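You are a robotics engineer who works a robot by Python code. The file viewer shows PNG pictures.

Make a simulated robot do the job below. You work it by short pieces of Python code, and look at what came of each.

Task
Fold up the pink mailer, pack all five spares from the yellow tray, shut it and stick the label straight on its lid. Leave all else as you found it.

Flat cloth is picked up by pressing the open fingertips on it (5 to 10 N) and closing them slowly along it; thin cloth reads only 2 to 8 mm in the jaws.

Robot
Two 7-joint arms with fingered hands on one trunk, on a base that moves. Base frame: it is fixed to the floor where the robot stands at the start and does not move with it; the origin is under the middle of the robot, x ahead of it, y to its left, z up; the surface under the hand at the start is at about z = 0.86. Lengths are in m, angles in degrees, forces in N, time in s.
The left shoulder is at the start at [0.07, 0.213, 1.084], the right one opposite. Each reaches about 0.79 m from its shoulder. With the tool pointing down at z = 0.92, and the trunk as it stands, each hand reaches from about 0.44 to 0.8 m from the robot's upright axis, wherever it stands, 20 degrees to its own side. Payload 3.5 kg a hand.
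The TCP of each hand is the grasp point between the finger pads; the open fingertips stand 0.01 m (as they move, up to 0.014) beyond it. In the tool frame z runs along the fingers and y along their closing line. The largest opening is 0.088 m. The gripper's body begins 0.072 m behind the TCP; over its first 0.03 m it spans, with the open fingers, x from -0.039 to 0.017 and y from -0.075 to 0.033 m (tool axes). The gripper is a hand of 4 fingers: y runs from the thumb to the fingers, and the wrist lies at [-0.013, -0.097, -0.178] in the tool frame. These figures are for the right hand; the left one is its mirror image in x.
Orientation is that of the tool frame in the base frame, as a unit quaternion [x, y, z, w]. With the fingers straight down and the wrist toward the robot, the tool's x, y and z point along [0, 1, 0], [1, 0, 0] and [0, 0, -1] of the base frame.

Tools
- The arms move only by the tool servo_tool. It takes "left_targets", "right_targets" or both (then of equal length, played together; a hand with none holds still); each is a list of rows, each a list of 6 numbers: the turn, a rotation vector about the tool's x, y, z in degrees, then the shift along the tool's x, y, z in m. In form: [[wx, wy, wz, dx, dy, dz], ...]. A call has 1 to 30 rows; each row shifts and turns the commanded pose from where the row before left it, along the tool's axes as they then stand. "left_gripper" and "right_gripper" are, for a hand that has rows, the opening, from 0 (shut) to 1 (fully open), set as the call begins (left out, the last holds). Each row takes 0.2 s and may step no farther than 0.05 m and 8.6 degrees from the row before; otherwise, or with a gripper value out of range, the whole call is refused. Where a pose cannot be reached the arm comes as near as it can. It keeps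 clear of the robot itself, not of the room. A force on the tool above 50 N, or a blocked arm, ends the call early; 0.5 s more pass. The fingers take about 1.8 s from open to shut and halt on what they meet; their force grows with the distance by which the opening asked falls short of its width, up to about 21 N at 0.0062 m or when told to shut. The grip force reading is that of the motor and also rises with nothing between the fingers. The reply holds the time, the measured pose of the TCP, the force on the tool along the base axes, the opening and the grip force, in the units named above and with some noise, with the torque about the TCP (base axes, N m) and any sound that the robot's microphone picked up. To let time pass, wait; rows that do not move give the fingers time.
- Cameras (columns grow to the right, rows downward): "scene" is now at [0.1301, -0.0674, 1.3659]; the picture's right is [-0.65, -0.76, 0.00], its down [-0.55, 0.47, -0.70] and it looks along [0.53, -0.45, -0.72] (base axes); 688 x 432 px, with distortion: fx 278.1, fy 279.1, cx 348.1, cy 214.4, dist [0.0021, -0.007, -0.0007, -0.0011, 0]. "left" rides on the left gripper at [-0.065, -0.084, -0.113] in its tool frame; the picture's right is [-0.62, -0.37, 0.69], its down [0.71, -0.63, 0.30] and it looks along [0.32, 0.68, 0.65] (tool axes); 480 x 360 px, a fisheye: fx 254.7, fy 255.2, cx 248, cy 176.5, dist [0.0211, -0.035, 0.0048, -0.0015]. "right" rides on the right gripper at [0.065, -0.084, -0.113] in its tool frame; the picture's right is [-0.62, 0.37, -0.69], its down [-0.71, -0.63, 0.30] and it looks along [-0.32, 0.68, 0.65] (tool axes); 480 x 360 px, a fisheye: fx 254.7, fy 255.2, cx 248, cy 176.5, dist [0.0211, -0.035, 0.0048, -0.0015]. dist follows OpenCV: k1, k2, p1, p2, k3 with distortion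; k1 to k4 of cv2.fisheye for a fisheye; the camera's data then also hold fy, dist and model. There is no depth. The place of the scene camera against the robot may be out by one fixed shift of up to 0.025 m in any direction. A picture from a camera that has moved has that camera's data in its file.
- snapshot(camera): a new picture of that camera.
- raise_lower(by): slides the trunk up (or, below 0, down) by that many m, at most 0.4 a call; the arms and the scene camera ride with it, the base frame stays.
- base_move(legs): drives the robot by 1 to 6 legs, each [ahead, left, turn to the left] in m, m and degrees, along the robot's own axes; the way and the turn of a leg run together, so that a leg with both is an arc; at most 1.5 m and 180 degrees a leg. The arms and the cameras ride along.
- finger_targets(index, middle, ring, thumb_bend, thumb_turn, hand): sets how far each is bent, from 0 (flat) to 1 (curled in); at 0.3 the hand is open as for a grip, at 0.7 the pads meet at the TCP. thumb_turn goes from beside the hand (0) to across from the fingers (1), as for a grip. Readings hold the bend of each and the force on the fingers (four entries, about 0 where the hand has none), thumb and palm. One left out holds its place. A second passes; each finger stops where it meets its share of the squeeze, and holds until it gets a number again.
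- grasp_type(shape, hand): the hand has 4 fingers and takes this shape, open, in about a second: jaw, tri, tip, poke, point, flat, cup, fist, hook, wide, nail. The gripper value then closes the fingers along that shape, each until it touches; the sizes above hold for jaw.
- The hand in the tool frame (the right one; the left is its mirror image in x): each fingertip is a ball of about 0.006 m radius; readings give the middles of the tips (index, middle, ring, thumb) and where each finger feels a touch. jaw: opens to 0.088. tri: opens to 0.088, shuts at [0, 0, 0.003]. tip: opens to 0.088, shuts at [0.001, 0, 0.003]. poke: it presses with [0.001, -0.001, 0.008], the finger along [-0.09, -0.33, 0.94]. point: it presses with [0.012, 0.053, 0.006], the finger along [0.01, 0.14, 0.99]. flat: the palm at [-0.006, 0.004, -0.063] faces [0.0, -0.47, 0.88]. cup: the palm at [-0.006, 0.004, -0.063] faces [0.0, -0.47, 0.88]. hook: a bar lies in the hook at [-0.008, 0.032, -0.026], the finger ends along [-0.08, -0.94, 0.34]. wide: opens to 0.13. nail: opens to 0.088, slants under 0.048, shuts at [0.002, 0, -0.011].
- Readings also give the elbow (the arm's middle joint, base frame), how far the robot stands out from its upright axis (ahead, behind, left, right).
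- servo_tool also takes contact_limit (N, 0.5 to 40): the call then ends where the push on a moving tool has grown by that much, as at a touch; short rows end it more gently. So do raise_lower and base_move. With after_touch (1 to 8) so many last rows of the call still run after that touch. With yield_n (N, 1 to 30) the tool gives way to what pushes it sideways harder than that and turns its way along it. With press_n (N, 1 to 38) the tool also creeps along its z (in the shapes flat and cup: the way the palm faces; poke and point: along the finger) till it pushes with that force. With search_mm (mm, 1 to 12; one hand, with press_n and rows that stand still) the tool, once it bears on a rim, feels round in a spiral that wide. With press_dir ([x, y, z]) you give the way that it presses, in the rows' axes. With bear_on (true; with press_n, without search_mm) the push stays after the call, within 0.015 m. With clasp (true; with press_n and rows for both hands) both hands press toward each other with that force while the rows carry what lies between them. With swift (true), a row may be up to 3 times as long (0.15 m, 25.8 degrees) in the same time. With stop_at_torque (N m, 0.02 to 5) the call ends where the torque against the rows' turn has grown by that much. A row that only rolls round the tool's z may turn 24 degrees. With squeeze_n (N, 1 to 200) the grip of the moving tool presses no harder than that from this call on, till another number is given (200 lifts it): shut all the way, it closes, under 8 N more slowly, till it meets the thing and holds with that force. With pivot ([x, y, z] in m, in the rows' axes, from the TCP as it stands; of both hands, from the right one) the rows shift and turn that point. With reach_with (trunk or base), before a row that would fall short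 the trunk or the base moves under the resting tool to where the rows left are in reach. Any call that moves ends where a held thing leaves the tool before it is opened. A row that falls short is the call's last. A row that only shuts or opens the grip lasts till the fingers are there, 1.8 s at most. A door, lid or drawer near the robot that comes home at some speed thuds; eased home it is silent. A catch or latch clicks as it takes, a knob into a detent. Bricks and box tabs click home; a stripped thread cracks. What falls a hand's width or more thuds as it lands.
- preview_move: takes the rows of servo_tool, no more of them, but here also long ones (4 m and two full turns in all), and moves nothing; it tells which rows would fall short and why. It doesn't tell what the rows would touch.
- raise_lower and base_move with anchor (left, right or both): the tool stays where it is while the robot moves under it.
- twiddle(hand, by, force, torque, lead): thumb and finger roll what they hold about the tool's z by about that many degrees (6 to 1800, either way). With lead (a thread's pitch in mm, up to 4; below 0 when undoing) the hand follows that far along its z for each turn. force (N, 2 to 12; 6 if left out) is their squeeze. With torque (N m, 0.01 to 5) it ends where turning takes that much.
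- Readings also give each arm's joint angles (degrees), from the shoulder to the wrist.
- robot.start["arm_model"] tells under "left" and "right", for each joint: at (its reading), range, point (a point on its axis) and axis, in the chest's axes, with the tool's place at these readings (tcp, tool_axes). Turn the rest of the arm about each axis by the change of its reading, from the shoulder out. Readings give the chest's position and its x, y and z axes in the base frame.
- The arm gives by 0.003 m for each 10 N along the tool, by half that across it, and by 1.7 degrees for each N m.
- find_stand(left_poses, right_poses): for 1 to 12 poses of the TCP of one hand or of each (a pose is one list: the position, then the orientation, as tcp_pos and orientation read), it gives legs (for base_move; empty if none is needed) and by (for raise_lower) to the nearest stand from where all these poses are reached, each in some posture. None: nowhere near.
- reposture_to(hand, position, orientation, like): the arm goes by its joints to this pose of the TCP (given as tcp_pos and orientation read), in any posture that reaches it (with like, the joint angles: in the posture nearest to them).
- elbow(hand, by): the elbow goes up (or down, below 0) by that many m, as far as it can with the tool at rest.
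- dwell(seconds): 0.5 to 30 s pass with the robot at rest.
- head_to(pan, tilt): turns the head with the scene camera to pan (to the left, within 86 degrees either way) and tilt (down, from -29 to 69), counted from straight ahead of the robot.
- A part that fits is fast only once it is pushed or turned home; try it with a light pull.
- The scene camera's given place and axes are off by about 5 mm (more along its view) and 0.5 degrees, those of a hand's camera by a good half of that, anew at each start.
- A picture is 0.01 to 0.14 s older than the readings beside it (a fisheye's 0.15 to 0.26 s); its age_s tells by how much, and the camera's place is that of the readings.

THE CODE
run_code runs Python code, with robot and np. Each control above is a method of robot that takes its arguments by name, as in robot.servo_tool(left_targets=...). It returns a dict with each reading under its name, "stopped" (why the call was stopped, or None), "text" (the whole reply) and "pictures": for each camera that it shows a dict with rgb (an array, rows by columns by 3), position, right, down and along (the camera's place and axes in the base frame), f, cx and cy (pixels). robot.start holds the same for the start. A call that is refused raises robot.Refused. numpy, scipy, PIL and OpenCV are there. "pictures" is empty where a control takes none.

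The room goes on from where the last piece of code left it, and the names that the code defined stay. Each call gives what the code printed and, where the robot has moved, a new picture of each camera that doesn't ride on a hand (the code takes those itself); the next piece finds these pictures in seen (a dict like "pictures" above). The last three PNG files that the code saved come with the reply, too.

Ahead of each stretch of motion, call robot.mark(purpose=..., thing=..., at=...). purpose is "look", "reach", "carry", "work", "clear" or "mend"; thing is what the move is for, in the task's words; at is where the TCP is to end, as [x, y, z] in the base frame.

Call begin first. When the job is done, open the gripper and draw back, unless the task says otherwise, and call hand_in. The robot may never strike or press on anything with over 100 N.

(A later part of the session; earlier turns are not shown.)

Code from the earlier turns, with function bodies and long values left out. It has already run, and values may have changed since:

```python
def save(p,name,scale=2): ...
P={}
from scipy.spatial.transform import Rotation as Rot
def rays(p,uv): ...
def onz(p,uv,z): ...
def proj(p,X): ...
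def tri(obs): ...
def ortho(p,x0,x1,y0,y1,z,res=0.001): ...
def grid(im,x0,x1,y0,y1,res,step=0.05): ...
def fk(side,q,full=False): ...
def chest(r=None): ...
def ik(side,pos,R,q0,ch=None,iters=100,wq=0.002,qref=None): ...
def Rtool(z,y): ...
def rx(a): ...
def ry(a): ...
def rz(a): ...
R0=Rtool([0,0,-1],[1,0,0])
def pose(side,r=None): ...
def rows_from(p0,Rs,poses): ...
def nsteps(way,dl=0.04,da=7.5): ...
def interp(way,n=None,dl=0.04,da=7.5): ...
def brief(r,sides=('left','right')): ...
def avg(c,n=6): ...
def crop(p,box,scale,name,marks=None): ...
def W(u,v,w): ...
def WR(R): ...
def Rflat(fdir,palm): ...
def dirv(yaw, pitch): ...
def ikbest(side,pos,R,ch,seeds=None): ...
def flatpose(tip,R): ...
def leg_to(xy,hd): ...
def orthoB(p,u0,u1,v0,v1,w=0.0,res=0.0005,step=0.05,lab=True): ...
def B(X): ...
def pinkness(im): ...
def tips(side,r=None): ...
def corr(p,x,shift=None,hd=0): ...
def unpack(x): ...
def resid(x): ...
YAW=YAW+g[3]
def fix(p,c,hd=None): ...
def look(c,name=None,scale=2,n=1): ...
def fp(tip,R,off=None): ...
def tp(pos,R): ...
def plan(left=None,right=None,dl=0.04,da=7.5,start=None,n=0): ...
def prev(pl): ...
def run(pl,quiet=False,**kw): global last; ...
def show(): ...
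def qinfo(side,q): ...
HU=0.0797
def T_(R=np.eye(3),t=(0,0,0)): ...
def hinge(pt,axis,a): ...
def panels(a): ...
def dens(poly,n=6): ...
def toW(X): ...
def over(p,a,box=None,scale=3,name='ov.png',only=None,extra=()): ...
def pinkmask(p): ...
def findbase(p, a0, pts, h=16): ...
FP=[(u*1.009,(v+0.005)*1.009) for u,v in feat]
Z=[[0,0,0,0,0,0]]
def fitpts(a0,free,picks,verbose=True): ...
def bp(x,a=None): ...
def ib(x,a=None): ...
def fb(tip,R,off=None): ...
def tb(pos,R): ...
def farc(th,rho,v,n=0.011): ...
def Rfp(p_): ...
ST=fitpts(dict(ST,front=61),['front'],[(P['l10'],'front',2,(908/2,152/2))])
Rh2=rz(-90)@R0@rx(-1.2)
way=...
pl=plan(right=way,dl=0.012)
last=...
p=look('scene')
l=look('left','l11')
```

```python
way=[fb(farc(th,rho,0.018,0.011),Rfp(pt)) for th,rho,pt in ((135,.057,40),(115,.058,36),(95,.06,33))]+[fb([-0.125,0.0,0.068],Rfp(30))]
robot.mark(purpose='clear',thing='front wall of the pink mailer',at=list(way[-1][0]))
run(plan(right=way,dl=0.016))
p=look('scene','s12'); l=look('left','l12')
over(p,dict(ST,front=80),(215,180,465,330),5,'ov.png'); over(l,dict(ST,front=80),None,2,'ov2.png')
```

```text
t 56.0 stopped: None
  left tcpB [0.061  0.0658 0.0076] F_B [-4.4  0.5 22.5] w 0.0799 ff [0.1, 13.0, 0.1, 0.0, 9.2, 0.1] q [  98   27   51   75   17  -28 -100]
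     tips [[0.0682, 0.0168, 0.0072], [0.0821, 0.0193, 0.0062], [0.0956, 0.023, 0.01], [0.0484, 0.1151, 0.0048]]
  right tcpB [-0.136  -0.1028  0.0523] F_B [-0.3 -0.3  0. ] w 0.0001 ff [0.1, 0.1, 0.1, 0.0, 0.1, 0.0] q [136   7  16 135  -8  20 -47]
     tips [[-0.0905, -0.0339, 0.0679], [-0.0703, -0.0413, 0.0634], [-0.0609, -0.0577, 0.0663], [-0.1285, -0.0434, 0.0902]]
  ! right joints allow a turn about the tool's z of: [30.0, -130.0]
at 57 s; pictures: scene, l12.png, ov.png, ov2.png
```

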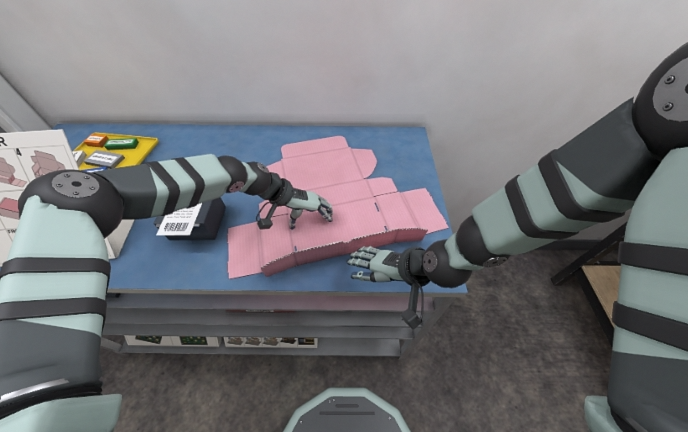

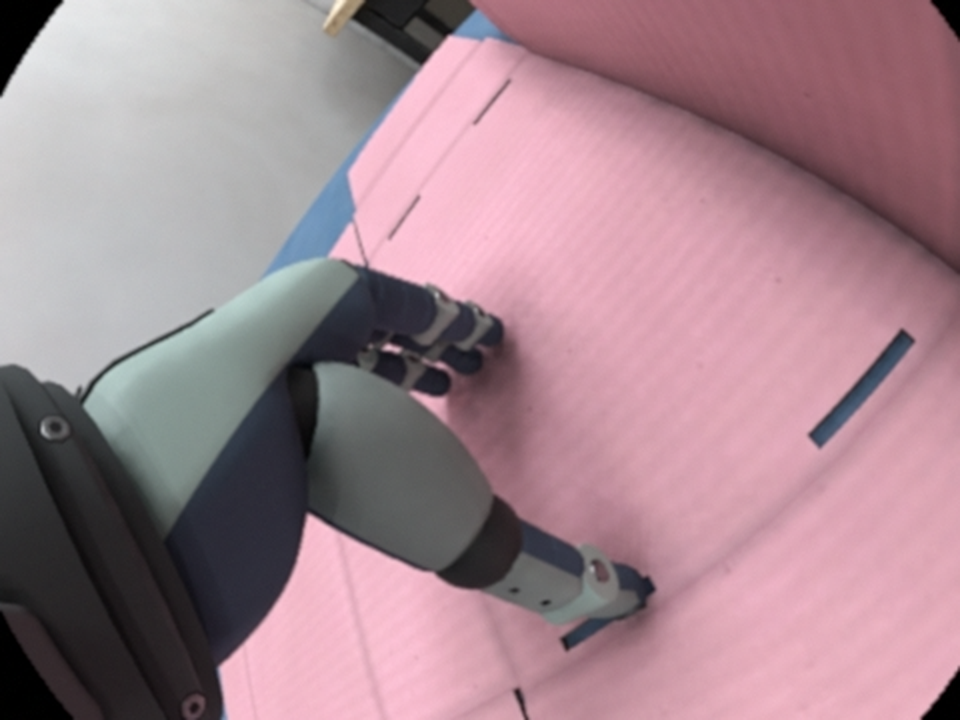

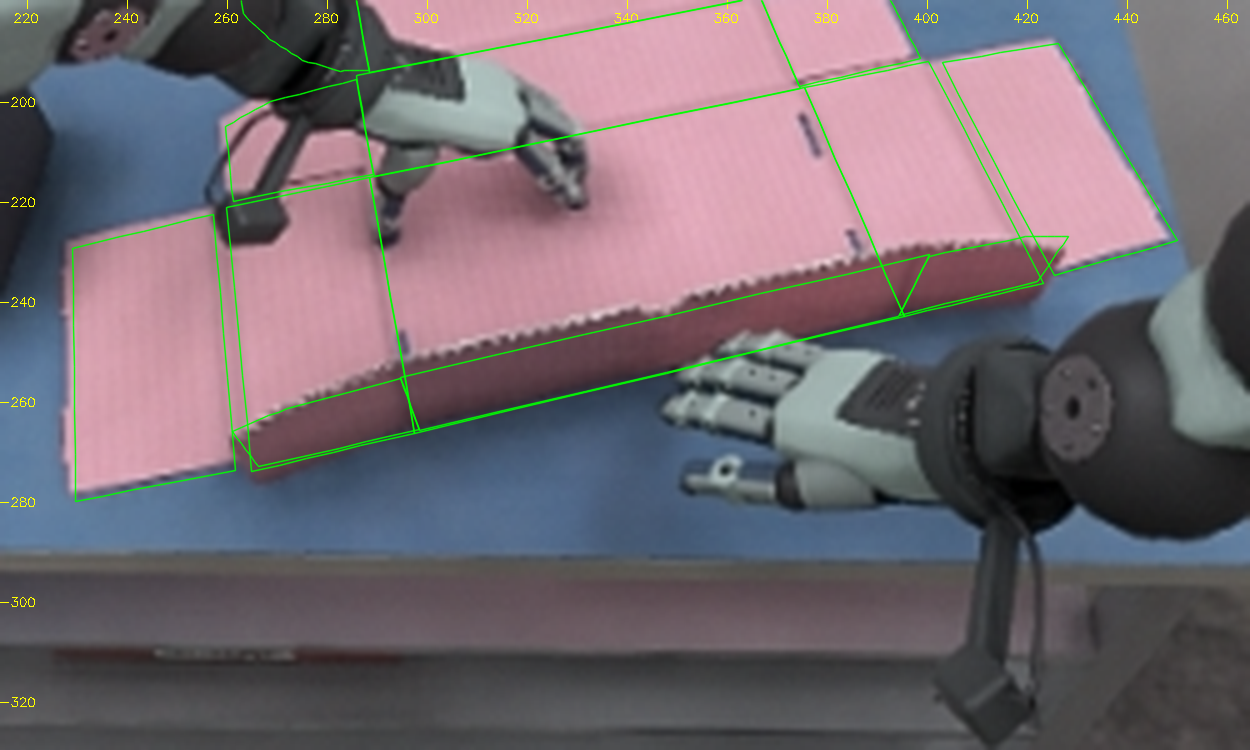

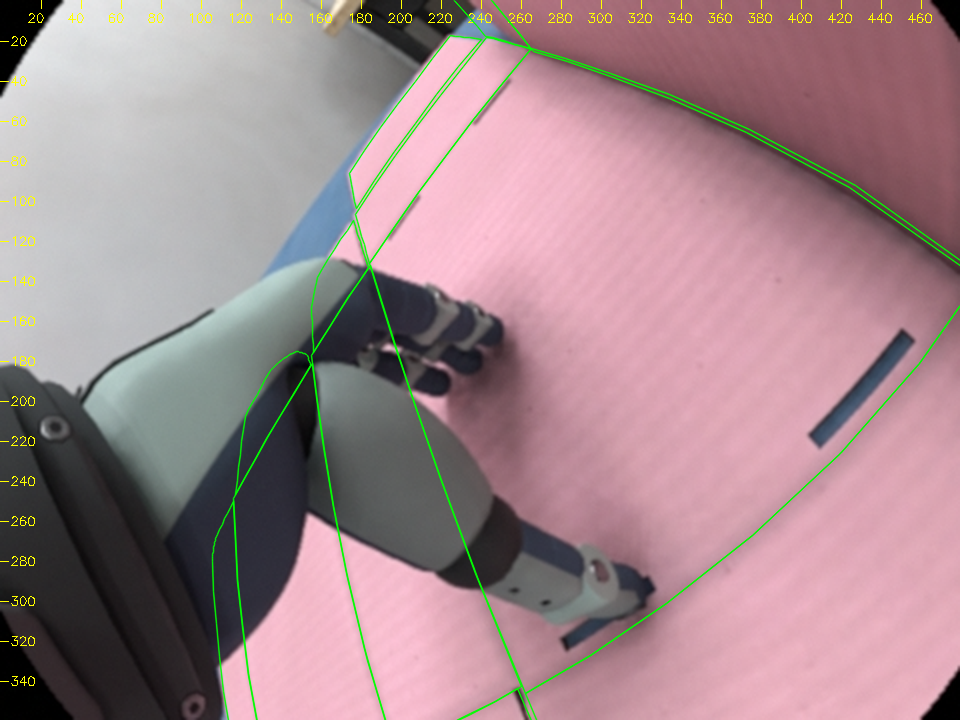

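```python
ST.update(front=84,efL=-8,efR=-8,u=0.0475,v=-0.007)
SA=dict(ST,u=-0.02,v=-0.075,yaw=-25)
def fbA(tip,R,a,off=None): return fp(bp(tip,a),rz(a['yaw'])@R,off)
def barc(th,L,v,n=0.008):
    t=np.radians(th); return [HU+L*np.cos(t)+n*np.sin(t),v,L*np.sin(t)-n*np.cos(t)]
def bR(th,yaw=90,pitch=5):
    t=np.radians(th); return Rflat(dirv(yaw,pitch),[-np.sin(t),0,np.cos(t)])
def track(side,poses,q0=None,ch=None,label=None):
    q=np.array(last[side+'_joint angles'] if q0 is None else q0,float)
    for i,(p_,R_) in enumerate(poses):
        q,e,ea=ik(side,p_,R_,q,ch,wq=0.003)
        print(i,'err %.0f mm %.0f deg'%(e*1000,ea),qinfo(side,q))
    return q
ps_=[fbA([0.25,-0.17,-0.016],bR(0,75,5),SA),fbA(barc(20,0.16,-0.16),bR(20,80,5),SA),fbA(barc(35,0.13,-0.11),bR(35,90,3),SA),fbA(barc(65,0.115,-0.10),bR(65,95,3),SA),fbA(barc(95,0.115,-0.10),bR(95,97,8),SA),fbA(barc(125,0.115,-0.10),bR(125,95,12),SA),fbA(barc(146,0.115,-0.10),bR(146,92,15),SA)]
for p_,R_ in ps_[:1]:
    q,e,ea,mg=ikbest('right',p_,R_,chest()); print(qinfo('right',q),e,ea,mg)
track('right',ps_,q)
print([np.round(bp(x,SA),3) for x in ([0.25,-0.17,0],[0.223,-0.1815,0],[0.281,-0.1815,0])])
```

```text
q [ 44  31 133  11   0 -87  55] elbow [-0.25 -0.37  0.15] wrist [-0.05 -0.5  -0.03] 0.017036102230829502 4.936989877069184 9.23347922898358
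0 err 17 mm 5 deg q [ 44  31 133  11   0 -87  55] elbow [-0.25 -0.37  0.15] wrist [-0.05 -0.5  -0.03]
1 err 9 mm 2 deg q [ 51  33 123  11   0 -97  42] elbow [-0.23 -0.38  0.17] wrist [-0.02 -0.52  0.02]
2 err 8 mm 2 deg q [  56   29  113   11    0 -106   30] elbow [-0.21 -0.36  0.18] wrist [ 0.02 -0.48  0.04]
3 err 0 mm 0 deg q [  55   41  103   39  -24 -101   23] elbow [-0.24 -0.41  0.19] wrist [ 0.02 -0.47  0.09]
4 err 0 mm 0 deg q [ 82  54  56  68 -45 -80   7] elbow [-0.26 -0.46  0.28] wrist [-0.01 -0.44  0.15]
5 err 0 mm 0 deg q [118  49   7  96 -38 -52 -38] elbow [-0.26 -0.46  0.39] wrist [-0.08 -0.41  0.17]
6 err 0 mm 0 deg q [125  42  -5 111 -35 -32 -64] elbow [-0.25 -0.44  0.42] wrist [-0.13 -0.38  0.17]
[array([ 0.135, -0.335,  0.   ]), array([ 0.105, -0.334,  0.   ]), array([ 0.158, -0.358,  0.   ])]
at 57 s; pictures: none, as the robot has not moved
```

```python
c,C=chest()
for SA,dz in [(dict(ST,u=-0.03,v=-0.065,yaw=-30),0),(dict(ST,u=-0.03,v=-0.065,yaw=-30),-0.06)]:
    ps_=[fbA([0.25,-0.165,-0.016],bR(10,78,15),SA),fbA(barc(20,0.16,-0.16),bR(25,82,10),SA),fbA(barc(35,0.13,-0.11),bR(38,90,5),SA),fbA(barc(65,0.115,-0.10),bR(65,97,3),SA),fbA(barc(95,0.115,-0.10),bR(95,99,8),SA),fbA(barc(125,0.115,-0.10),bR(125,95,12),SA),fbA(barc(146,0.115,-0.10),bR(146,92,15),SA)]
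    track('right',ps_,[44,31,100,30,0,-87,55],(c+[0,0,dz],C))
    print([np.round(bp(x,SA),3) for x in ([0.25,-0.165,0],[0.223,-0.1815,0],[0.281,-0.1815,0],[-.08,-.125,0],[.08,-.125,0],[0.074,0.2815,0])])
    track('left',[(W(*bp([0.036,0.068,0.008],SA)),WR(rz(SA['yaw'])@Rh2)),(W(*bp([-0.03,0.24,0.008],SA)),WR(rz(SA['yaw'])@Rh2))],None,(c+[0,0,dz],C))
```

```text
0 err 0 mm 0 deg q [ 38  42 125  32  -9 -78  54] elbow [-0.29 -0.42  0.15] wrist [-0.06 -0.52 -0.01]
1 err 0 mm 0 deg q [ 40  48 123  42 -15 -82  49] elbow [-0.29 -0.44  0.17] wrist [-0.04 -0.53  0.04]
2 err 0 mm 0 deg q [ 44  44 116  43 -20 -89  42] elbow [-0.27 -0.42  0.17] wrist [-0.02 -0.48  0.04]
3 err 0 mm 0 deg q [ 51  50 100  55 -37 -90  31] elbow [-0.28 -0.44  0.19] wrist [-0.01 -0.46  0.09]
4 err 0 mm 0 deg q [ 91  60  45  82 -34 -71  -6] elbow [-0.28 -0.48  0.31] wrist [-0.05 -0.43  0.15]
5 err 0 mm 0 deg q [123  57  10 108 -20 -44 -48] elbow [-0.29 -0.48  0.39] wrist [-0.12 -0.39  0.17]
6 err 0 mm 0 deg q [129  53   2 121 -17 -24 -71] elbow [-0.29 -0.47  0.41] wrist [-0.16 -0.36  0.17]
[array([ 0.104, -0.333,  0.   ]), array([ 0.072, -0.334,  0.   ]), array([ 0.123, -0.363,  0.   ]), array([-0.162, -0.133,  0.   ]), array([-0.023, -0.213,  0.   ]), array([0.175, 0.142, 0.   ])]
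0 err 0 mm 0 deg q [  94    0   38   45    7  -66 -116] elbow [-0.14  0.17  0.32] wrist [0.1  0.06 0.18]
1 err 0 mm 0 deg q [  91   14   30   34    0  -82 -127] elbow [-0.15  0.25  0.3 ] wrist [0.13 0.24 0.18]
0 err 0 mm 0 deg q [ 36  53 126  54 -13 -66  61] elbow [-0.32 -0.46  0.17] wrist [-0.06 -0.52  0.05]
1 err 0 mm 0 deg q [ 41  57 123  58 -17 -73  55] elbow [-0.32 -0.47  0.2 ] wrist [-0.04 -0.53  0.1 ]
2 err 0 mm 0 deg q [ 47  53 116  58 -21 -80  46] elbow [-0.29 -0.46  0.19] wrist [-0.02 -0.48  0.1 ]
3 err 0 mm 0 deg q [ 59  58  96  67 -32 -83  31] elbow [-0.29 -0.47  0.23] wrist [-0.01 -0.46  0.15]
4 err 0 mm 0 deg q [101  66  52  90 -14 -71 -13] elbow [-0.31 -0.5   0.33] wrist [-0.05 -0.43  0.21]
5 err 0 mm 0 deg q [122  74  40 113  17 -47 -55] elbow [-0.35 -0.52  0.36] wrist [-0.12 -0.39  0.23]
6 err 0 mm 0 deg q [127  79  38 126  25 -27 -73] elbow [-0.37 -0.52  0.35] wrist [-0.16 -0.36  0.23]
[array([ 0.104, -0.333,  0.   ]), array([ 0.072, -0.334,  0.   ]), array([ 0.123, -0.363,  0.   ]), array([-0.162, -0.133,  0.   ]), array([-0.023, -0.213,  0.   ]), array([0.175, 0.142, 0.   ])]
0 err 0 mm 0 deg q [ 102    2   40   52    9  -67 -114] elbow [-0.14  0.18  0.36] wrist [0.1  0.06 0.24]
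1 err 0 mm 0 deg q [ 101   17   29   43    3  -82 -125] elbow [-0.15  0.26  0.35] wrist [0.13 0.24 0.24]
at 57 s; pictures: none, as the robot has not moved
```

```python
SA=dict(ST,u=-0.03,v=-0.065,yaw=-30)
Rw=rz(-30)@bR(10,78,15)
way=[fp([-0.085,-0.13,0.11],Rflat(dirv(50,24),[-0.7,0.6,-0.7])),fp([-0.03,-0.28,0.12],Rflat(dirv(50,18),[-0.77,0.64,0.1])),fp([0.04,-0.37,0.06],Rflat(dirv(48,15),[-0.4,0.35,0.85])),fp([0.072,-0.372,-0.006],Rw)]
pl=plan(right=way,dl=0.035); prev(pl)
q=track('right',way)
```

```text
23 rows: ['every row is in reach']
0 err 0 mm 0 deg q [142  43  -6 133 -24 -15 -35] elbow [-0.29 -0.44  0.47] wrist [-0.18 -0.32  0.23]
1 err 0 mm 0 deg q [135  74   3 100 -25 -57  -1] elbow [-0.37 -0.52  0.36] wrist [-0.14 -0.49  0.19]
2 err 0 mm 0 deg q [ 33  63 118  58 -34 -76  58] elbow [-0.35 -0.49  0.2 ] wrist [-0.1  -0.57  0.08]
3 err 0 mm 0 deg q [ 33  47 128  35 -20 -81  64] elbow [-0.31 -0.44  0.15] wrist [-0.09 -0.56  0.  ]
at 60 s; pictures: scene
```

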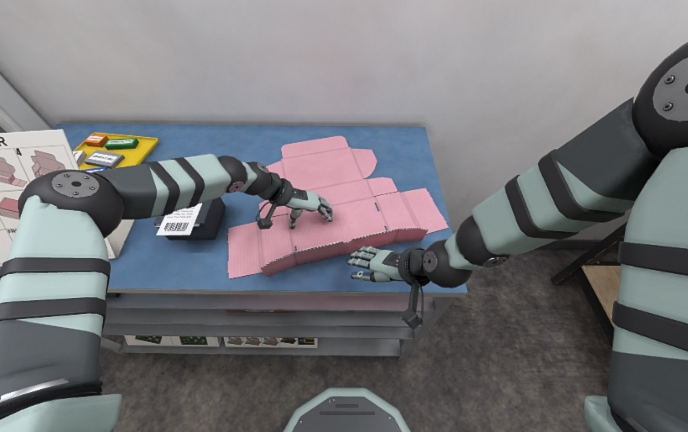

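```python
robot.mark(purpose='reach',thing='lid of the pink mailer',at=list(way[-1][0]))
run(pl)
def drag(side,a0,a1,n=14):
    p0,R0_=pose(side); hb=ib(B(p0),a0); out=[]
    for s in np.linspace(0,1,n+1)[1:]:
        s=s*s*(3-2*s)*0.6+0.4*s
        a={k:a0[k]+(a1[k]-a0[k])*s for k in ('u','v','yaw')}
        out.append((W(*bp(hb,a)),rz(a['yaw']-a0['yaw'])@R0_))
    return {side+'_targets':rows_from(p0,R0_,out)},out[-1][0]
pl,end=drag('left',ST,SA); prev(pl)
```

```text
t 65.0 stopped: None
  left tcpB [0.0612 0.0661 0.0081] F_B [-4.8  3.8 22.7] w 0.08 ff [0.0, 16.0, 0.0, 0.0, 6.4, 0.0] q [  98   27   51   75   17  -28 -100]
     tips [[0.0683, 0.0172, 0.0077], [0.0821, 0.0193, 0.0059], [0.0958, 0.0233, 0.0106], [0.0491, 0.1143, 0.0055]]
  right tcpB [ 0.0357 -0.408   0.0716] F_B [-0.1  0.4  0.3] w 0.0001 ff [0.1, 0.0, 0.0, 0.1, 0.0, 0.1] q [ 34  45 124  32 -36 -82  78]
     tips [[0.081, -0.3879, 0.0037], [0.0712, -0.3693, -0.0023], [0.0532, -0.3629, -0.0028], [0.0733, -0.4306, 0.016]]
  ! right joints allow a turn about the tool's z of: [10.0, -70.0]
14 rows: ['every row is in reach']
at 65 s; pictures: scene
```

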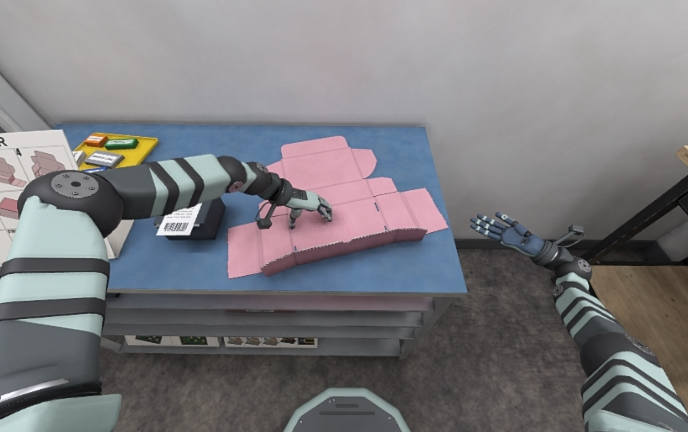

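```python
robot.mark(purpose='carry',thing='pink mailer, to bring its lid over the bench edge',at=list(end))
run(pl,press_n=12,bear_on=True)
p=look('scene','s13'); over(p,SA,(230,130,530,370),4,'ov.png',extra=[[t] for t in tips('right')])
```

```text
t 68.8 stopped: None
  left tcpB [ 0.034  -0.0192  0.0082] F_B [ 1.1  5.  10.7] w 0.0799 ff [0.0, 7.6, 0.0, 0.0, 3.5, 0.0] q [  95    2   39   48   10  -66 -118]
     tips [[0.005, -0.0593, 0.0078], [0.0171, -0.067, 0.0059], [0.029, -0.074, 0.0099], [0.0584, 0.0238, 0.0044]]
  right tcpB [ 0.0386 -0.4099  0.0699] F_B [-1.  -0.1 -0.1] w 0.0001 ff [0.0, 0.0, 0.0, 0.0, 0.0, 0.0] q [ 34  46 124  33 -37 -81  79]
     tips [[0.084, -0.3901, 0.002], [0.0743, -0.3714, -0.004], [0.0563, -0.365, -0.0045], [0.0763, -0.4327, 0.0144]]
  ! left joints allow a turn about the tool's z of: [20.0, -170.0]
at 69 s; pictures: scene, s13.png, ov.png
```

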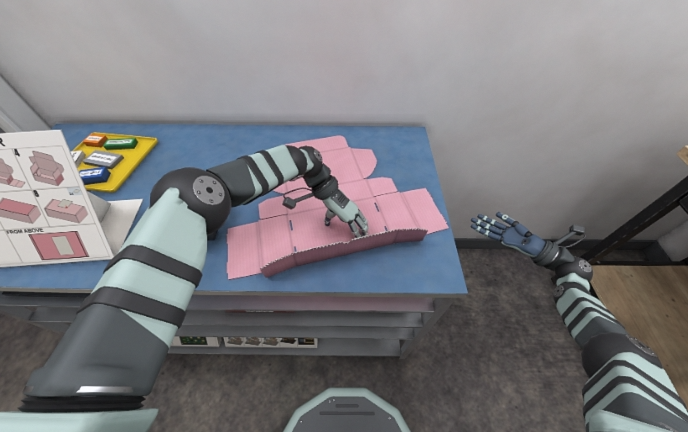

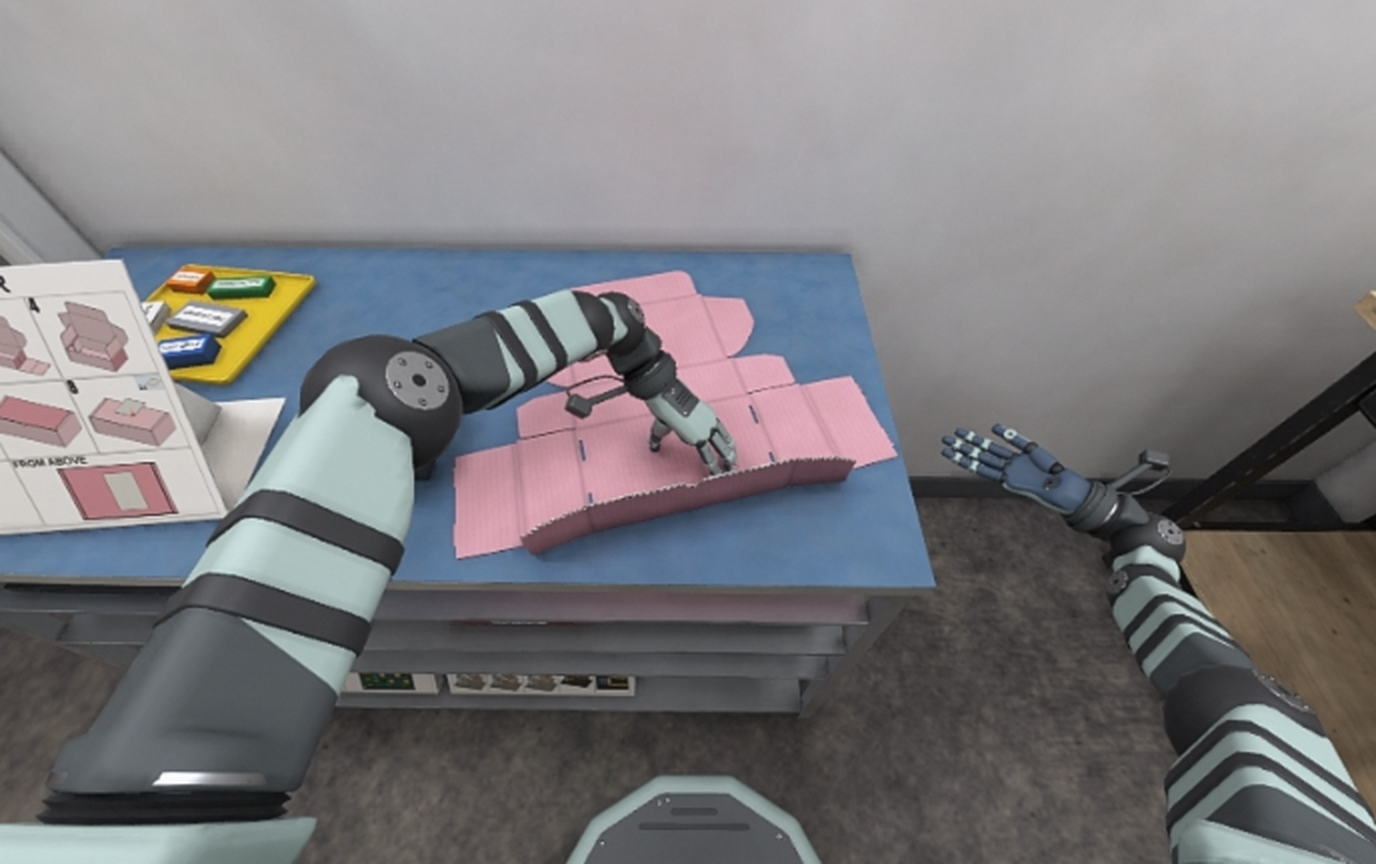

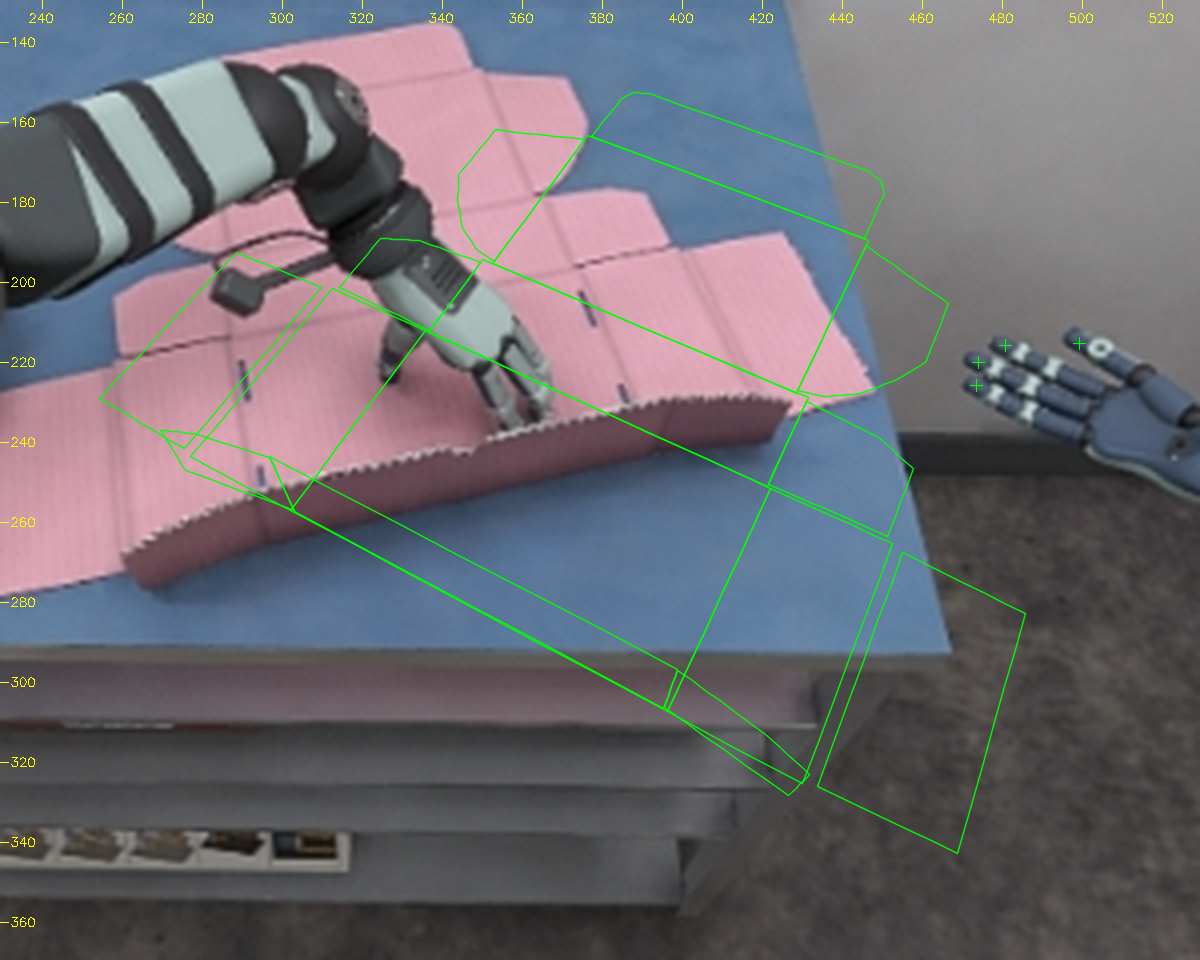

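```python
Rh3=rz(-90)@R0
way=[(pose('left')[0]+[0,0,0.012],pose('left')[1]),tb([0.03,0.045,0.02],Rh3)]
robot.mark(purpose='mend',thing='pink mailer, new hold with the finger pads',at=list(way[-1][0]))
run(plan(left=way,dl=0.02),quiet=True)
last=robot.grasp_type(shape='wide',hand='left')
last=robot.dwell(seconds=0.5)
print(last['left_fingertips'],last['left_bend']); show()
p=look('scene'); print(findbase(p,ST,FP))
```

```text
[[-0.0048, 0.0715, -0.0118], [0.0085, 0.0714, -0.0107], [0.0226, 0.0707, -0.0146], [-0.0002, -0.0699, -0.0132]] [0.13, 0.15, 0.12, 0.0, 1.0]
t 72.9 stopped: None
  left tcpB [0.0625 0.0444 0.0165] F_B [0.6 0.6 0. ] w 0.1292 ff [0.0, 0.0, 0.1, 0.0, 0.0, 0.0] q [102  23  48  76  16 -27 -94]
     tips [[0.0758, -0.0261, 0.0282], [0.0886, -0.0227, 0.0271], [0.1021, -0.0185, 0.0311], [0.0447, 0.1119, 0.0299]]
  right tcpB [ 0.0379 -0.4103  0.0691] F_B [0.9 0.  0.2] w 0.0001 ff [0.1, 0.1, 0.1, 0.0, 0.0, 0.1] q [ 34  46 124  33 -37 -81  79]
     tips [[0.0831, -0.3904, 0.0011], [0.0733, -0.3717, -0.0049], [0.0553, -0.3653, -0.0053], [0.0754, -0.4331, 0.0135]]
({'u': np.float64(0.05034574803470282), 'v': np.float64(-0.0028613303588104727), 'yaw': np.float64(13.745801041224121)}, 14, np.float64(6.797820899009169))
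at 73 s; pictures: scene
```

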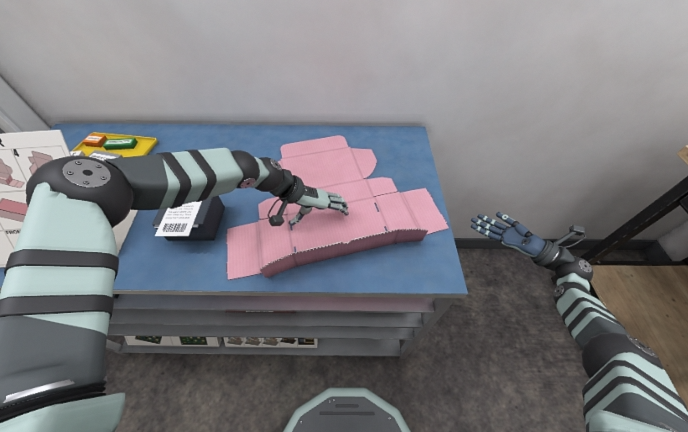

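```python
ST.update(u=0.048,v=-0.006,yaw=14.5)
robot.mark(purpose='carry',thing='pink mailer, to bring its lid over the bench edge',at=list(W(*bp([0.03,0.045,-0.005],SA))))
run(plan(left=[tb([0.03,0.047,-0.003],rz(-90)@R0@rx(-1.1))],dl=0.008),quiet=True)
run(dict(left_targets=Z*2),press_n=9,bear_on=True); print(last['left_touch'],last['left_fingertips'])
SM={k:(ST[k]+(SA[k]-ST[k])*0.3 if k in ('u','v','yaw') else ST[k]) for k in ST}
pl,end=drag('left',ST,SM,5)
run(pl,press_n=9,bear_on=True)
p=look('scene'); over(p,SM,(215,125,515,350),4,'ov.png')
```

```text
t 75.3 stopped: None
  left tcpB [ 0.0645  0.0454 -0.0077] F_B [-0.1  1.4  5.7] w 0.1299 ff [0.0, 3.2, 0.0, 0.0, 3.4, 0.1] q [ 98  23  49  73  15 -26 -97]
     tips [[0.0775, -0.0248, 0.0055], [0.0904, -0.0214, 0.0045], [0.1039, -0.0171, 0.0084], [0.0471, 0.1147, 0.0054]]
  right tcpB [ 0.0366 -0.4082  0.0694] F_B [-0.5  1.   0.1] w 0.0001 ff [0.0, 0.0, 0.0, 0.0, 0.1, 0.0] q [ 34  46 124  34 -38 -81  79]
     tips [[0.0819, -0.3882, 0.0015], [0.0721, -0.3696, -0.0046], [0.0541, -0.3632, -0.0051], [0.0743, -0.4309, 0.0139]]
  ! left joints allow a turn about the tool's z of: [50.0, -140.0]
[None, [0.0078, 0.0754, -0.0054], None, [-0.0005, -0.0709, -0.0084]] [[-0.0048, 0.0715, -0.0118], [0.0085, 0.0714, -0.0107], [0.0226, 0.0707, -0.0146], [0.0005, -0.0711, -0.0145]]
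t 76.8 stopped: None
  left tcpB [ 0.0544  0.0251 -0.0071] F_B [0.8 4.6 9.7] w 0.13 ff [0.0, 4.5, 0.1, 0.1, 5.0, 0.0] q [  98   18   47   68   13  -36 -103]
     tips [[0.0517, -0.0464, 0.0058], [0.0668, -0.0463, 0.0062], [0.079, -0.0447, 0.0088], [0.053, 0.097, 0.0041]]
  right tcpB [ 0.0369 -0.4079  0.0696] F_B [-0.6  0.9 -0.3] w 0.0001 ff [0.1, 0.1, 0.1, 0.0, 0.0, 0.1] q [ 34  46 124  34 -38 -81  79]
     tips [[0.0822, -0.3879, 0.0017], [0.0725, -0.3692, -0.0043], [0.0545, -0.3628, -0.0047], [0.0744, -0.4306, 0.014]]
  ! left joints allow a turn about the tool's z of: [40.0, -150.0]
at 77 s; pictures: scene, ov.png
```

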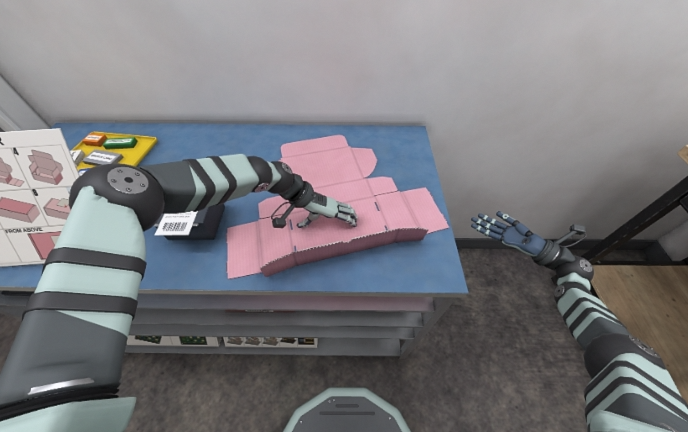

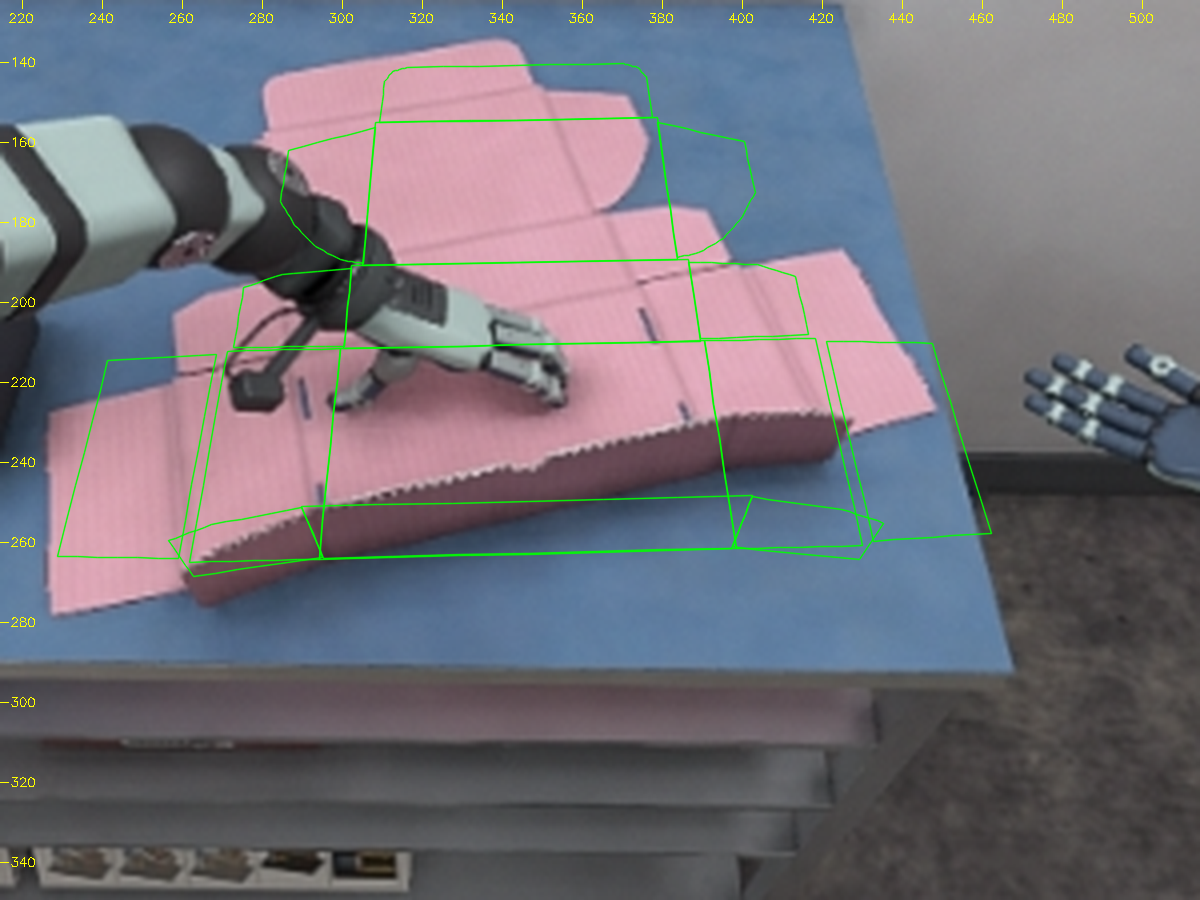

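```python
p=look('scene',n=2)
crop(p,(215,125,465,290),6,'a.png')
Rg=ry(-6)@R0
gp=[-HU-0.0047-0.0008,0.035,0.045]
def tbA(pos,R,a): return tp(bp(pos,a),rz(a['yaw'])@R)
way=[(pose('left')[0]+[0,0,0.03],pose('left')[1]),tb([-0.03,0.04,0.105],rz(-45)@R0),tb([-0.088,0.035,0.105],Rg),tb(gp,Rg)]
pl=plan(left=way,dl=0.025); prev(pl)
q=track('left',way+[tbA(gp,Rg,SA)])
pl2=plan(left=way+[tbA(gp,Rg,SA)]); prev(pl2)
```

```text
18 rows: ['every row is in reach']
0 err 0 mm 0 deg q [ 101   18   47   70   15  -38 -102] elbow [-0.15  0.26  0.35] wrist [0.06 0.13 0.2 ]
1 err 0 mm 0 deg q [119  25  55 109  38  11 -38] elbow [-0.18  0.29  0.44] wrist [-0.07  0.09  0.28]
2 err 0 mm 0 deg q [125  -4  57 116  73  15  42] elbow [-0.19  0.14  0.47] wrist [-0.16 -0.01  0.27]
3 err 0 mm 0 deg q [117  -8  51 112  71  22  44] elbow [-0.17  0.12  0.43] wrist [-0.16 -0.01  0.21]
4 err 0 mm 0 deg q [118  18  45 130  31  41 -24] elbow [-0.17  0.26  0.43] wrist [-0.18  0.08  0.21]
22 rows: ['every row is in reach']
at 77 s; pictures: scene, a.png
```

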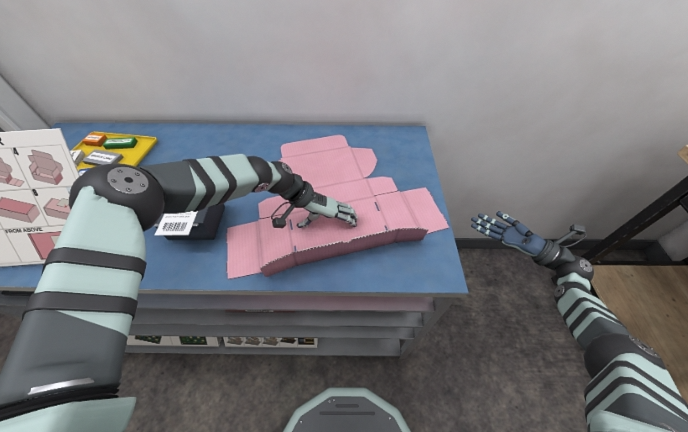

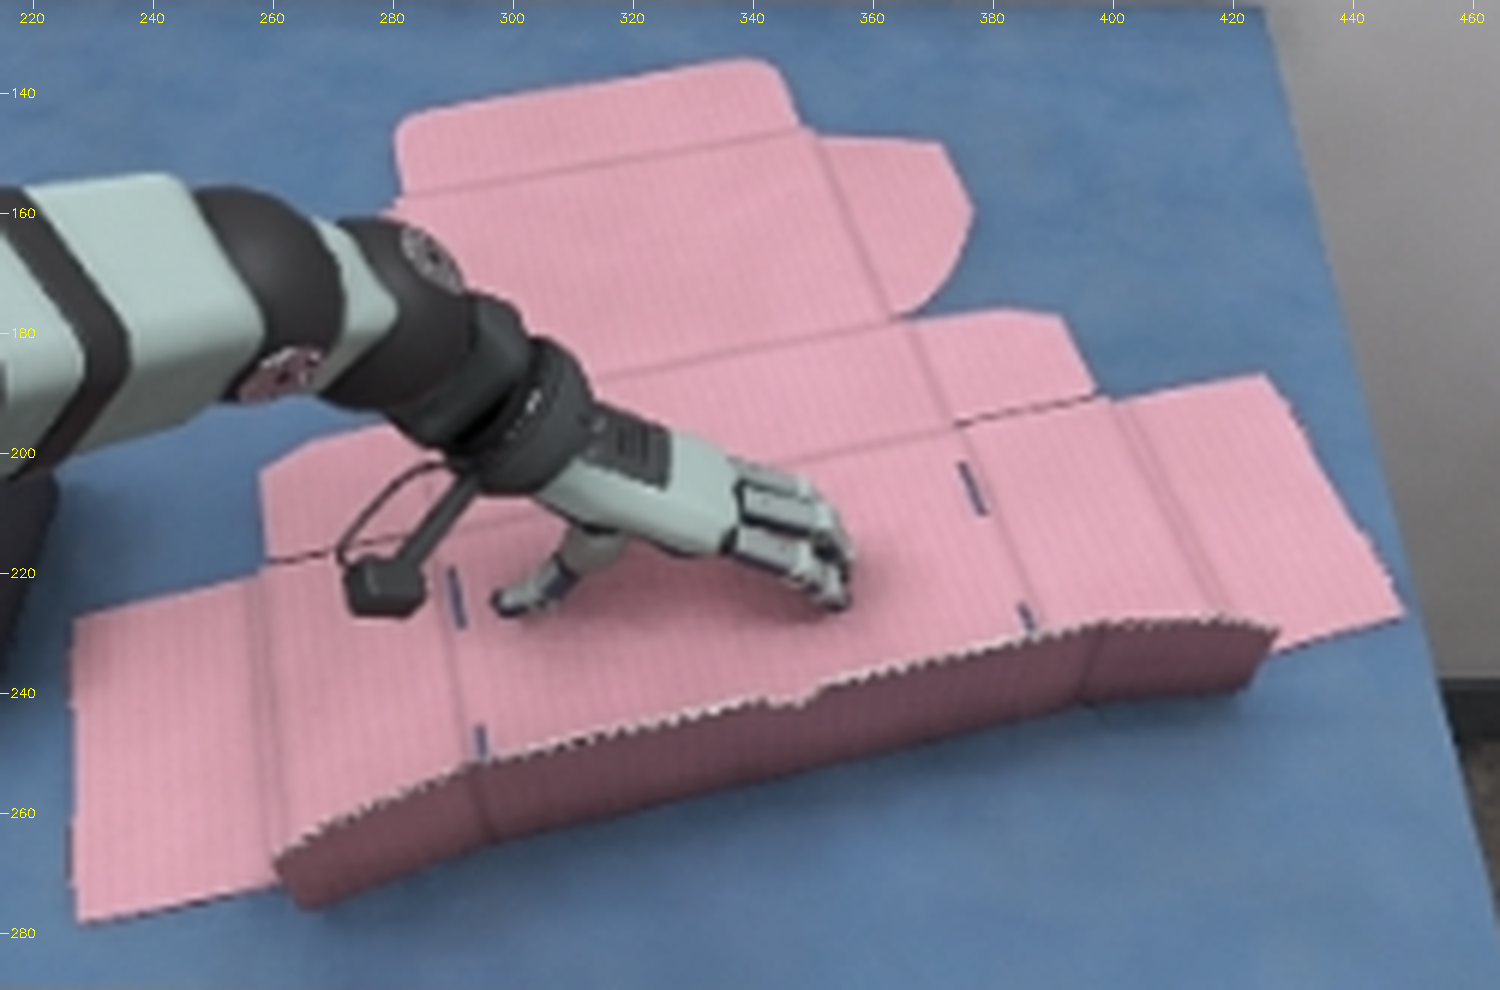

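```python
def cp(box,s,x,y): return (box[0]+x/s-0.5,box[1]+y/s-0.5)
bxx=(215,125); c6=lambda x,y:cp(bxx,6,x,y)
ST=fitpts(ST,['u','v','yaw','front','efL','efR'],[(p,'inL',1,c6(78,922)),(p,'inL',2,c6(76,621)),(p,'inR',1,c6(1403,613)),(p,'inR',2,c6(1266,375)),(p,'wingR',5,c6(941,142)),(p,'base',1,c6(958,425)),(p,'front',2,c6(473,765)),(p,'front',1,c6(1100,624)),(p,'efR',2,c6(1279,630)),(p,'efL',2,c6(275,860)),(p,'efR',1,c6(1243,690)),(p,'efL',1,c6(308,912))])
way=[(pose('left')[0]+[0,0,0.04],pose('left')[1]),tb([-0.02,0.04,0.108],rz(-50)@R0),tb([-0.088,0.035,0.108],Rg),tb([-0.087,0.035,0.085],Rg),tb(gp,Rg)]
robot.mark(purpose='reach',thing='front wall of the pink mailer',at=list(way[-1][0]))
run(plan(left=way,dl=0.022),left_gripper=0.33); print(last['left_fingertips'],last['left_bend'],ib(B(tips('left'))))
look('left','l14')
```

```text
{'u': 0.0496, 'v': -0.0046, 'yaw': 14.5946, 'front': 82.5669, 'efL': -9.486, 'efR': -10.2406} res [0.0, 0.1, 0.1, -0.4, 0.6, -0.3, -0.1, -0.2, -0.1, -0.0, -0.0, 0.3, -1.2, 0.1, 0.6, -0.7, 0.7, -0.1, -0.8, 0.6, 0.7, -0.3, -0.7, -0.2]
t 81.1 stopped: None
  left tcpB [-0.0443  0.0061  0.04  ] F_B [0.3 1.  1. ] w 0.043 ff [0.1, 0.0, 0.0, 0.1, 0.1, 0.1] q [119 -10  48 114  67  22  46]
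     tips [[-0.0165, 0.0077, 0.0397], [-0.0203, 0.0218, 0.0396], [-0.0233, 0.0348, 0.0433], [-0.0715, -0.0, 0.0355]]
  right tcpB [ 0.0391 -0.4103  0.0707] F_B [-0.2 -0.5 -0.8] w 0.0001 ff [0.0, 0.0, 0.0, 0.1, 0.0, 0.0] q [ 34  46 124  34 -38 -80  79]
     tips [[0.0844, -0.3904, 0.0027], [0.0746, -0.3717, -0.0033], [0.0566, -0.3653, -0.0037], [0.0766, -0.4331, 0.0151]]
  ! left joints allow a turn about the tool's z of: [200.0, -50.0]
[[-0.0051, 0.0273, 0.003], [0.0095, 0.0269, 0.0031], [0.0229, 0.0275, -0.0006], [0.0006, -0.0281, 0.0018]] [0.51, 0.51, 0.51, 0.5, 1.0] [[-0.0608  0.0285  0.0397]
 [-0.061   0.0432  0.0396]
 [-0.0606  0.0565  0.0433]
 [-0.116   0.0349  0.0355]]
at 81 s; pictures: scene, l14.png
```

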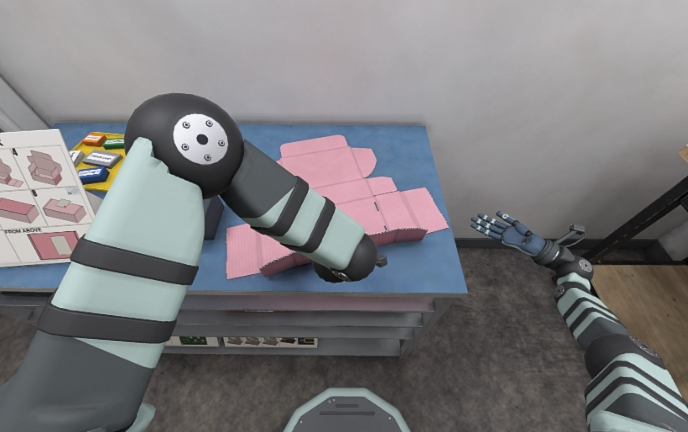

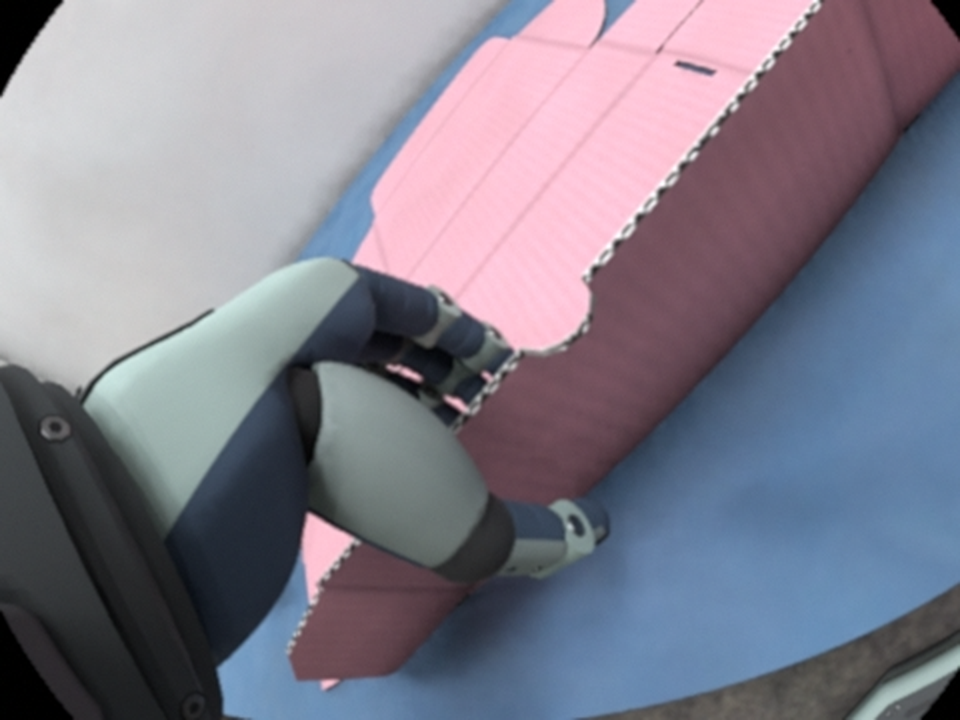

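```python
robot.mark(purpose='carry',thing='pink mailer, to bring its lid over the bench edge',at=list(W(*bp(gp,SA))))
run(dict(left_targets=[[0,0,0,0,0.003,0]]+Z*4),left_gripper=0.0); print(ib(B(tips('left'))))
pl,end=drag('left',ST,SA,14)
run(pl)
p=look('scene','s15'); over(p,SA,(230,130,530,370),4,'ov.png',extra=[[t] for t in tips('right')])
l=look('left'); over(l,SA,None,2,'ov2.png')
```

```text
t 82.5 stopped: None
  left tcpB [-0.0404  0.0078  0.0399] F_B [-0.3 -0.3  0. ] w 0.0117 ff [0.1, 0.0, 0.0, 0.1, 0.0, 0.1] q [119  -9  48 114  67  22  45]
     tips [[-0.0305, 0.005, 0.0367], [-0.0341, 0.0188, 0.0376], [-0.0368, 0.0318, 0.0408], [-0.0545, 0.003, 0.0365]]
  right tcpB [ 0.039  -0.4103  0.0708] F_B [-0.4  0.1  0.1] w 0.0001 ff [0.0, 0.1, 0.1, 0.0, 0.1, 0.1] q [ 34  46 124  34 -38 -80  79]
     tips [[0.0842, -0.3903, 0.0028], [0.0745, -0.3716, -0.0032], [0.0565, -0.3653, -0.0036], [0.0765, -0.433, 0.0152]]
  ! left joints allow a turn about the tool's z of: [210.0, -50.0]
[[-0.0751  0.0295  0.0367]
 [-0.0751  0.0437  0.0376]
 [-0.0745  0.057   0.0408]
 [-0.0989  0.0336  0.0365]]
t 85.9 stopped: None
  left tcpB [-0.0872  0.0072  0.0404] F_B [-0.1  0.9  0.3] w 0.0001 ff [21.6, 1.0, 0.1, 0.1, 22.3, 0.0] q [120  16  41 131  26  42 -24]
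     tips [[-0.085, 0.0001, 0.0369], [-0.0865, 0.0172, 0.0397], [-0.0791, 0.029, 0.0425], [-0.0953, 0.0055, 0.0373]]
  right tcpB [ 0.0384 -0.4103  0.0708] F_B [-0.2 -0.3 -0.3] w 0.0001 ff [0.0, 0.0, 0.0, 0.0, 0.0, 0.0] q [ 34  46 124  34 -37 -81  79]
     tips [[0.0837, -0.3904, 0.0029], [0.0739, -0.3717, -0.0032], [0.0559, -0.3654, -0.0037], [0.076, -0.4331, 0.0153]]
  ! left joints allow a turn about the tool's z of: [160.0, 0.0]
at 86 s; pictures: scene, s15.png, ov.png, ov2.png
```

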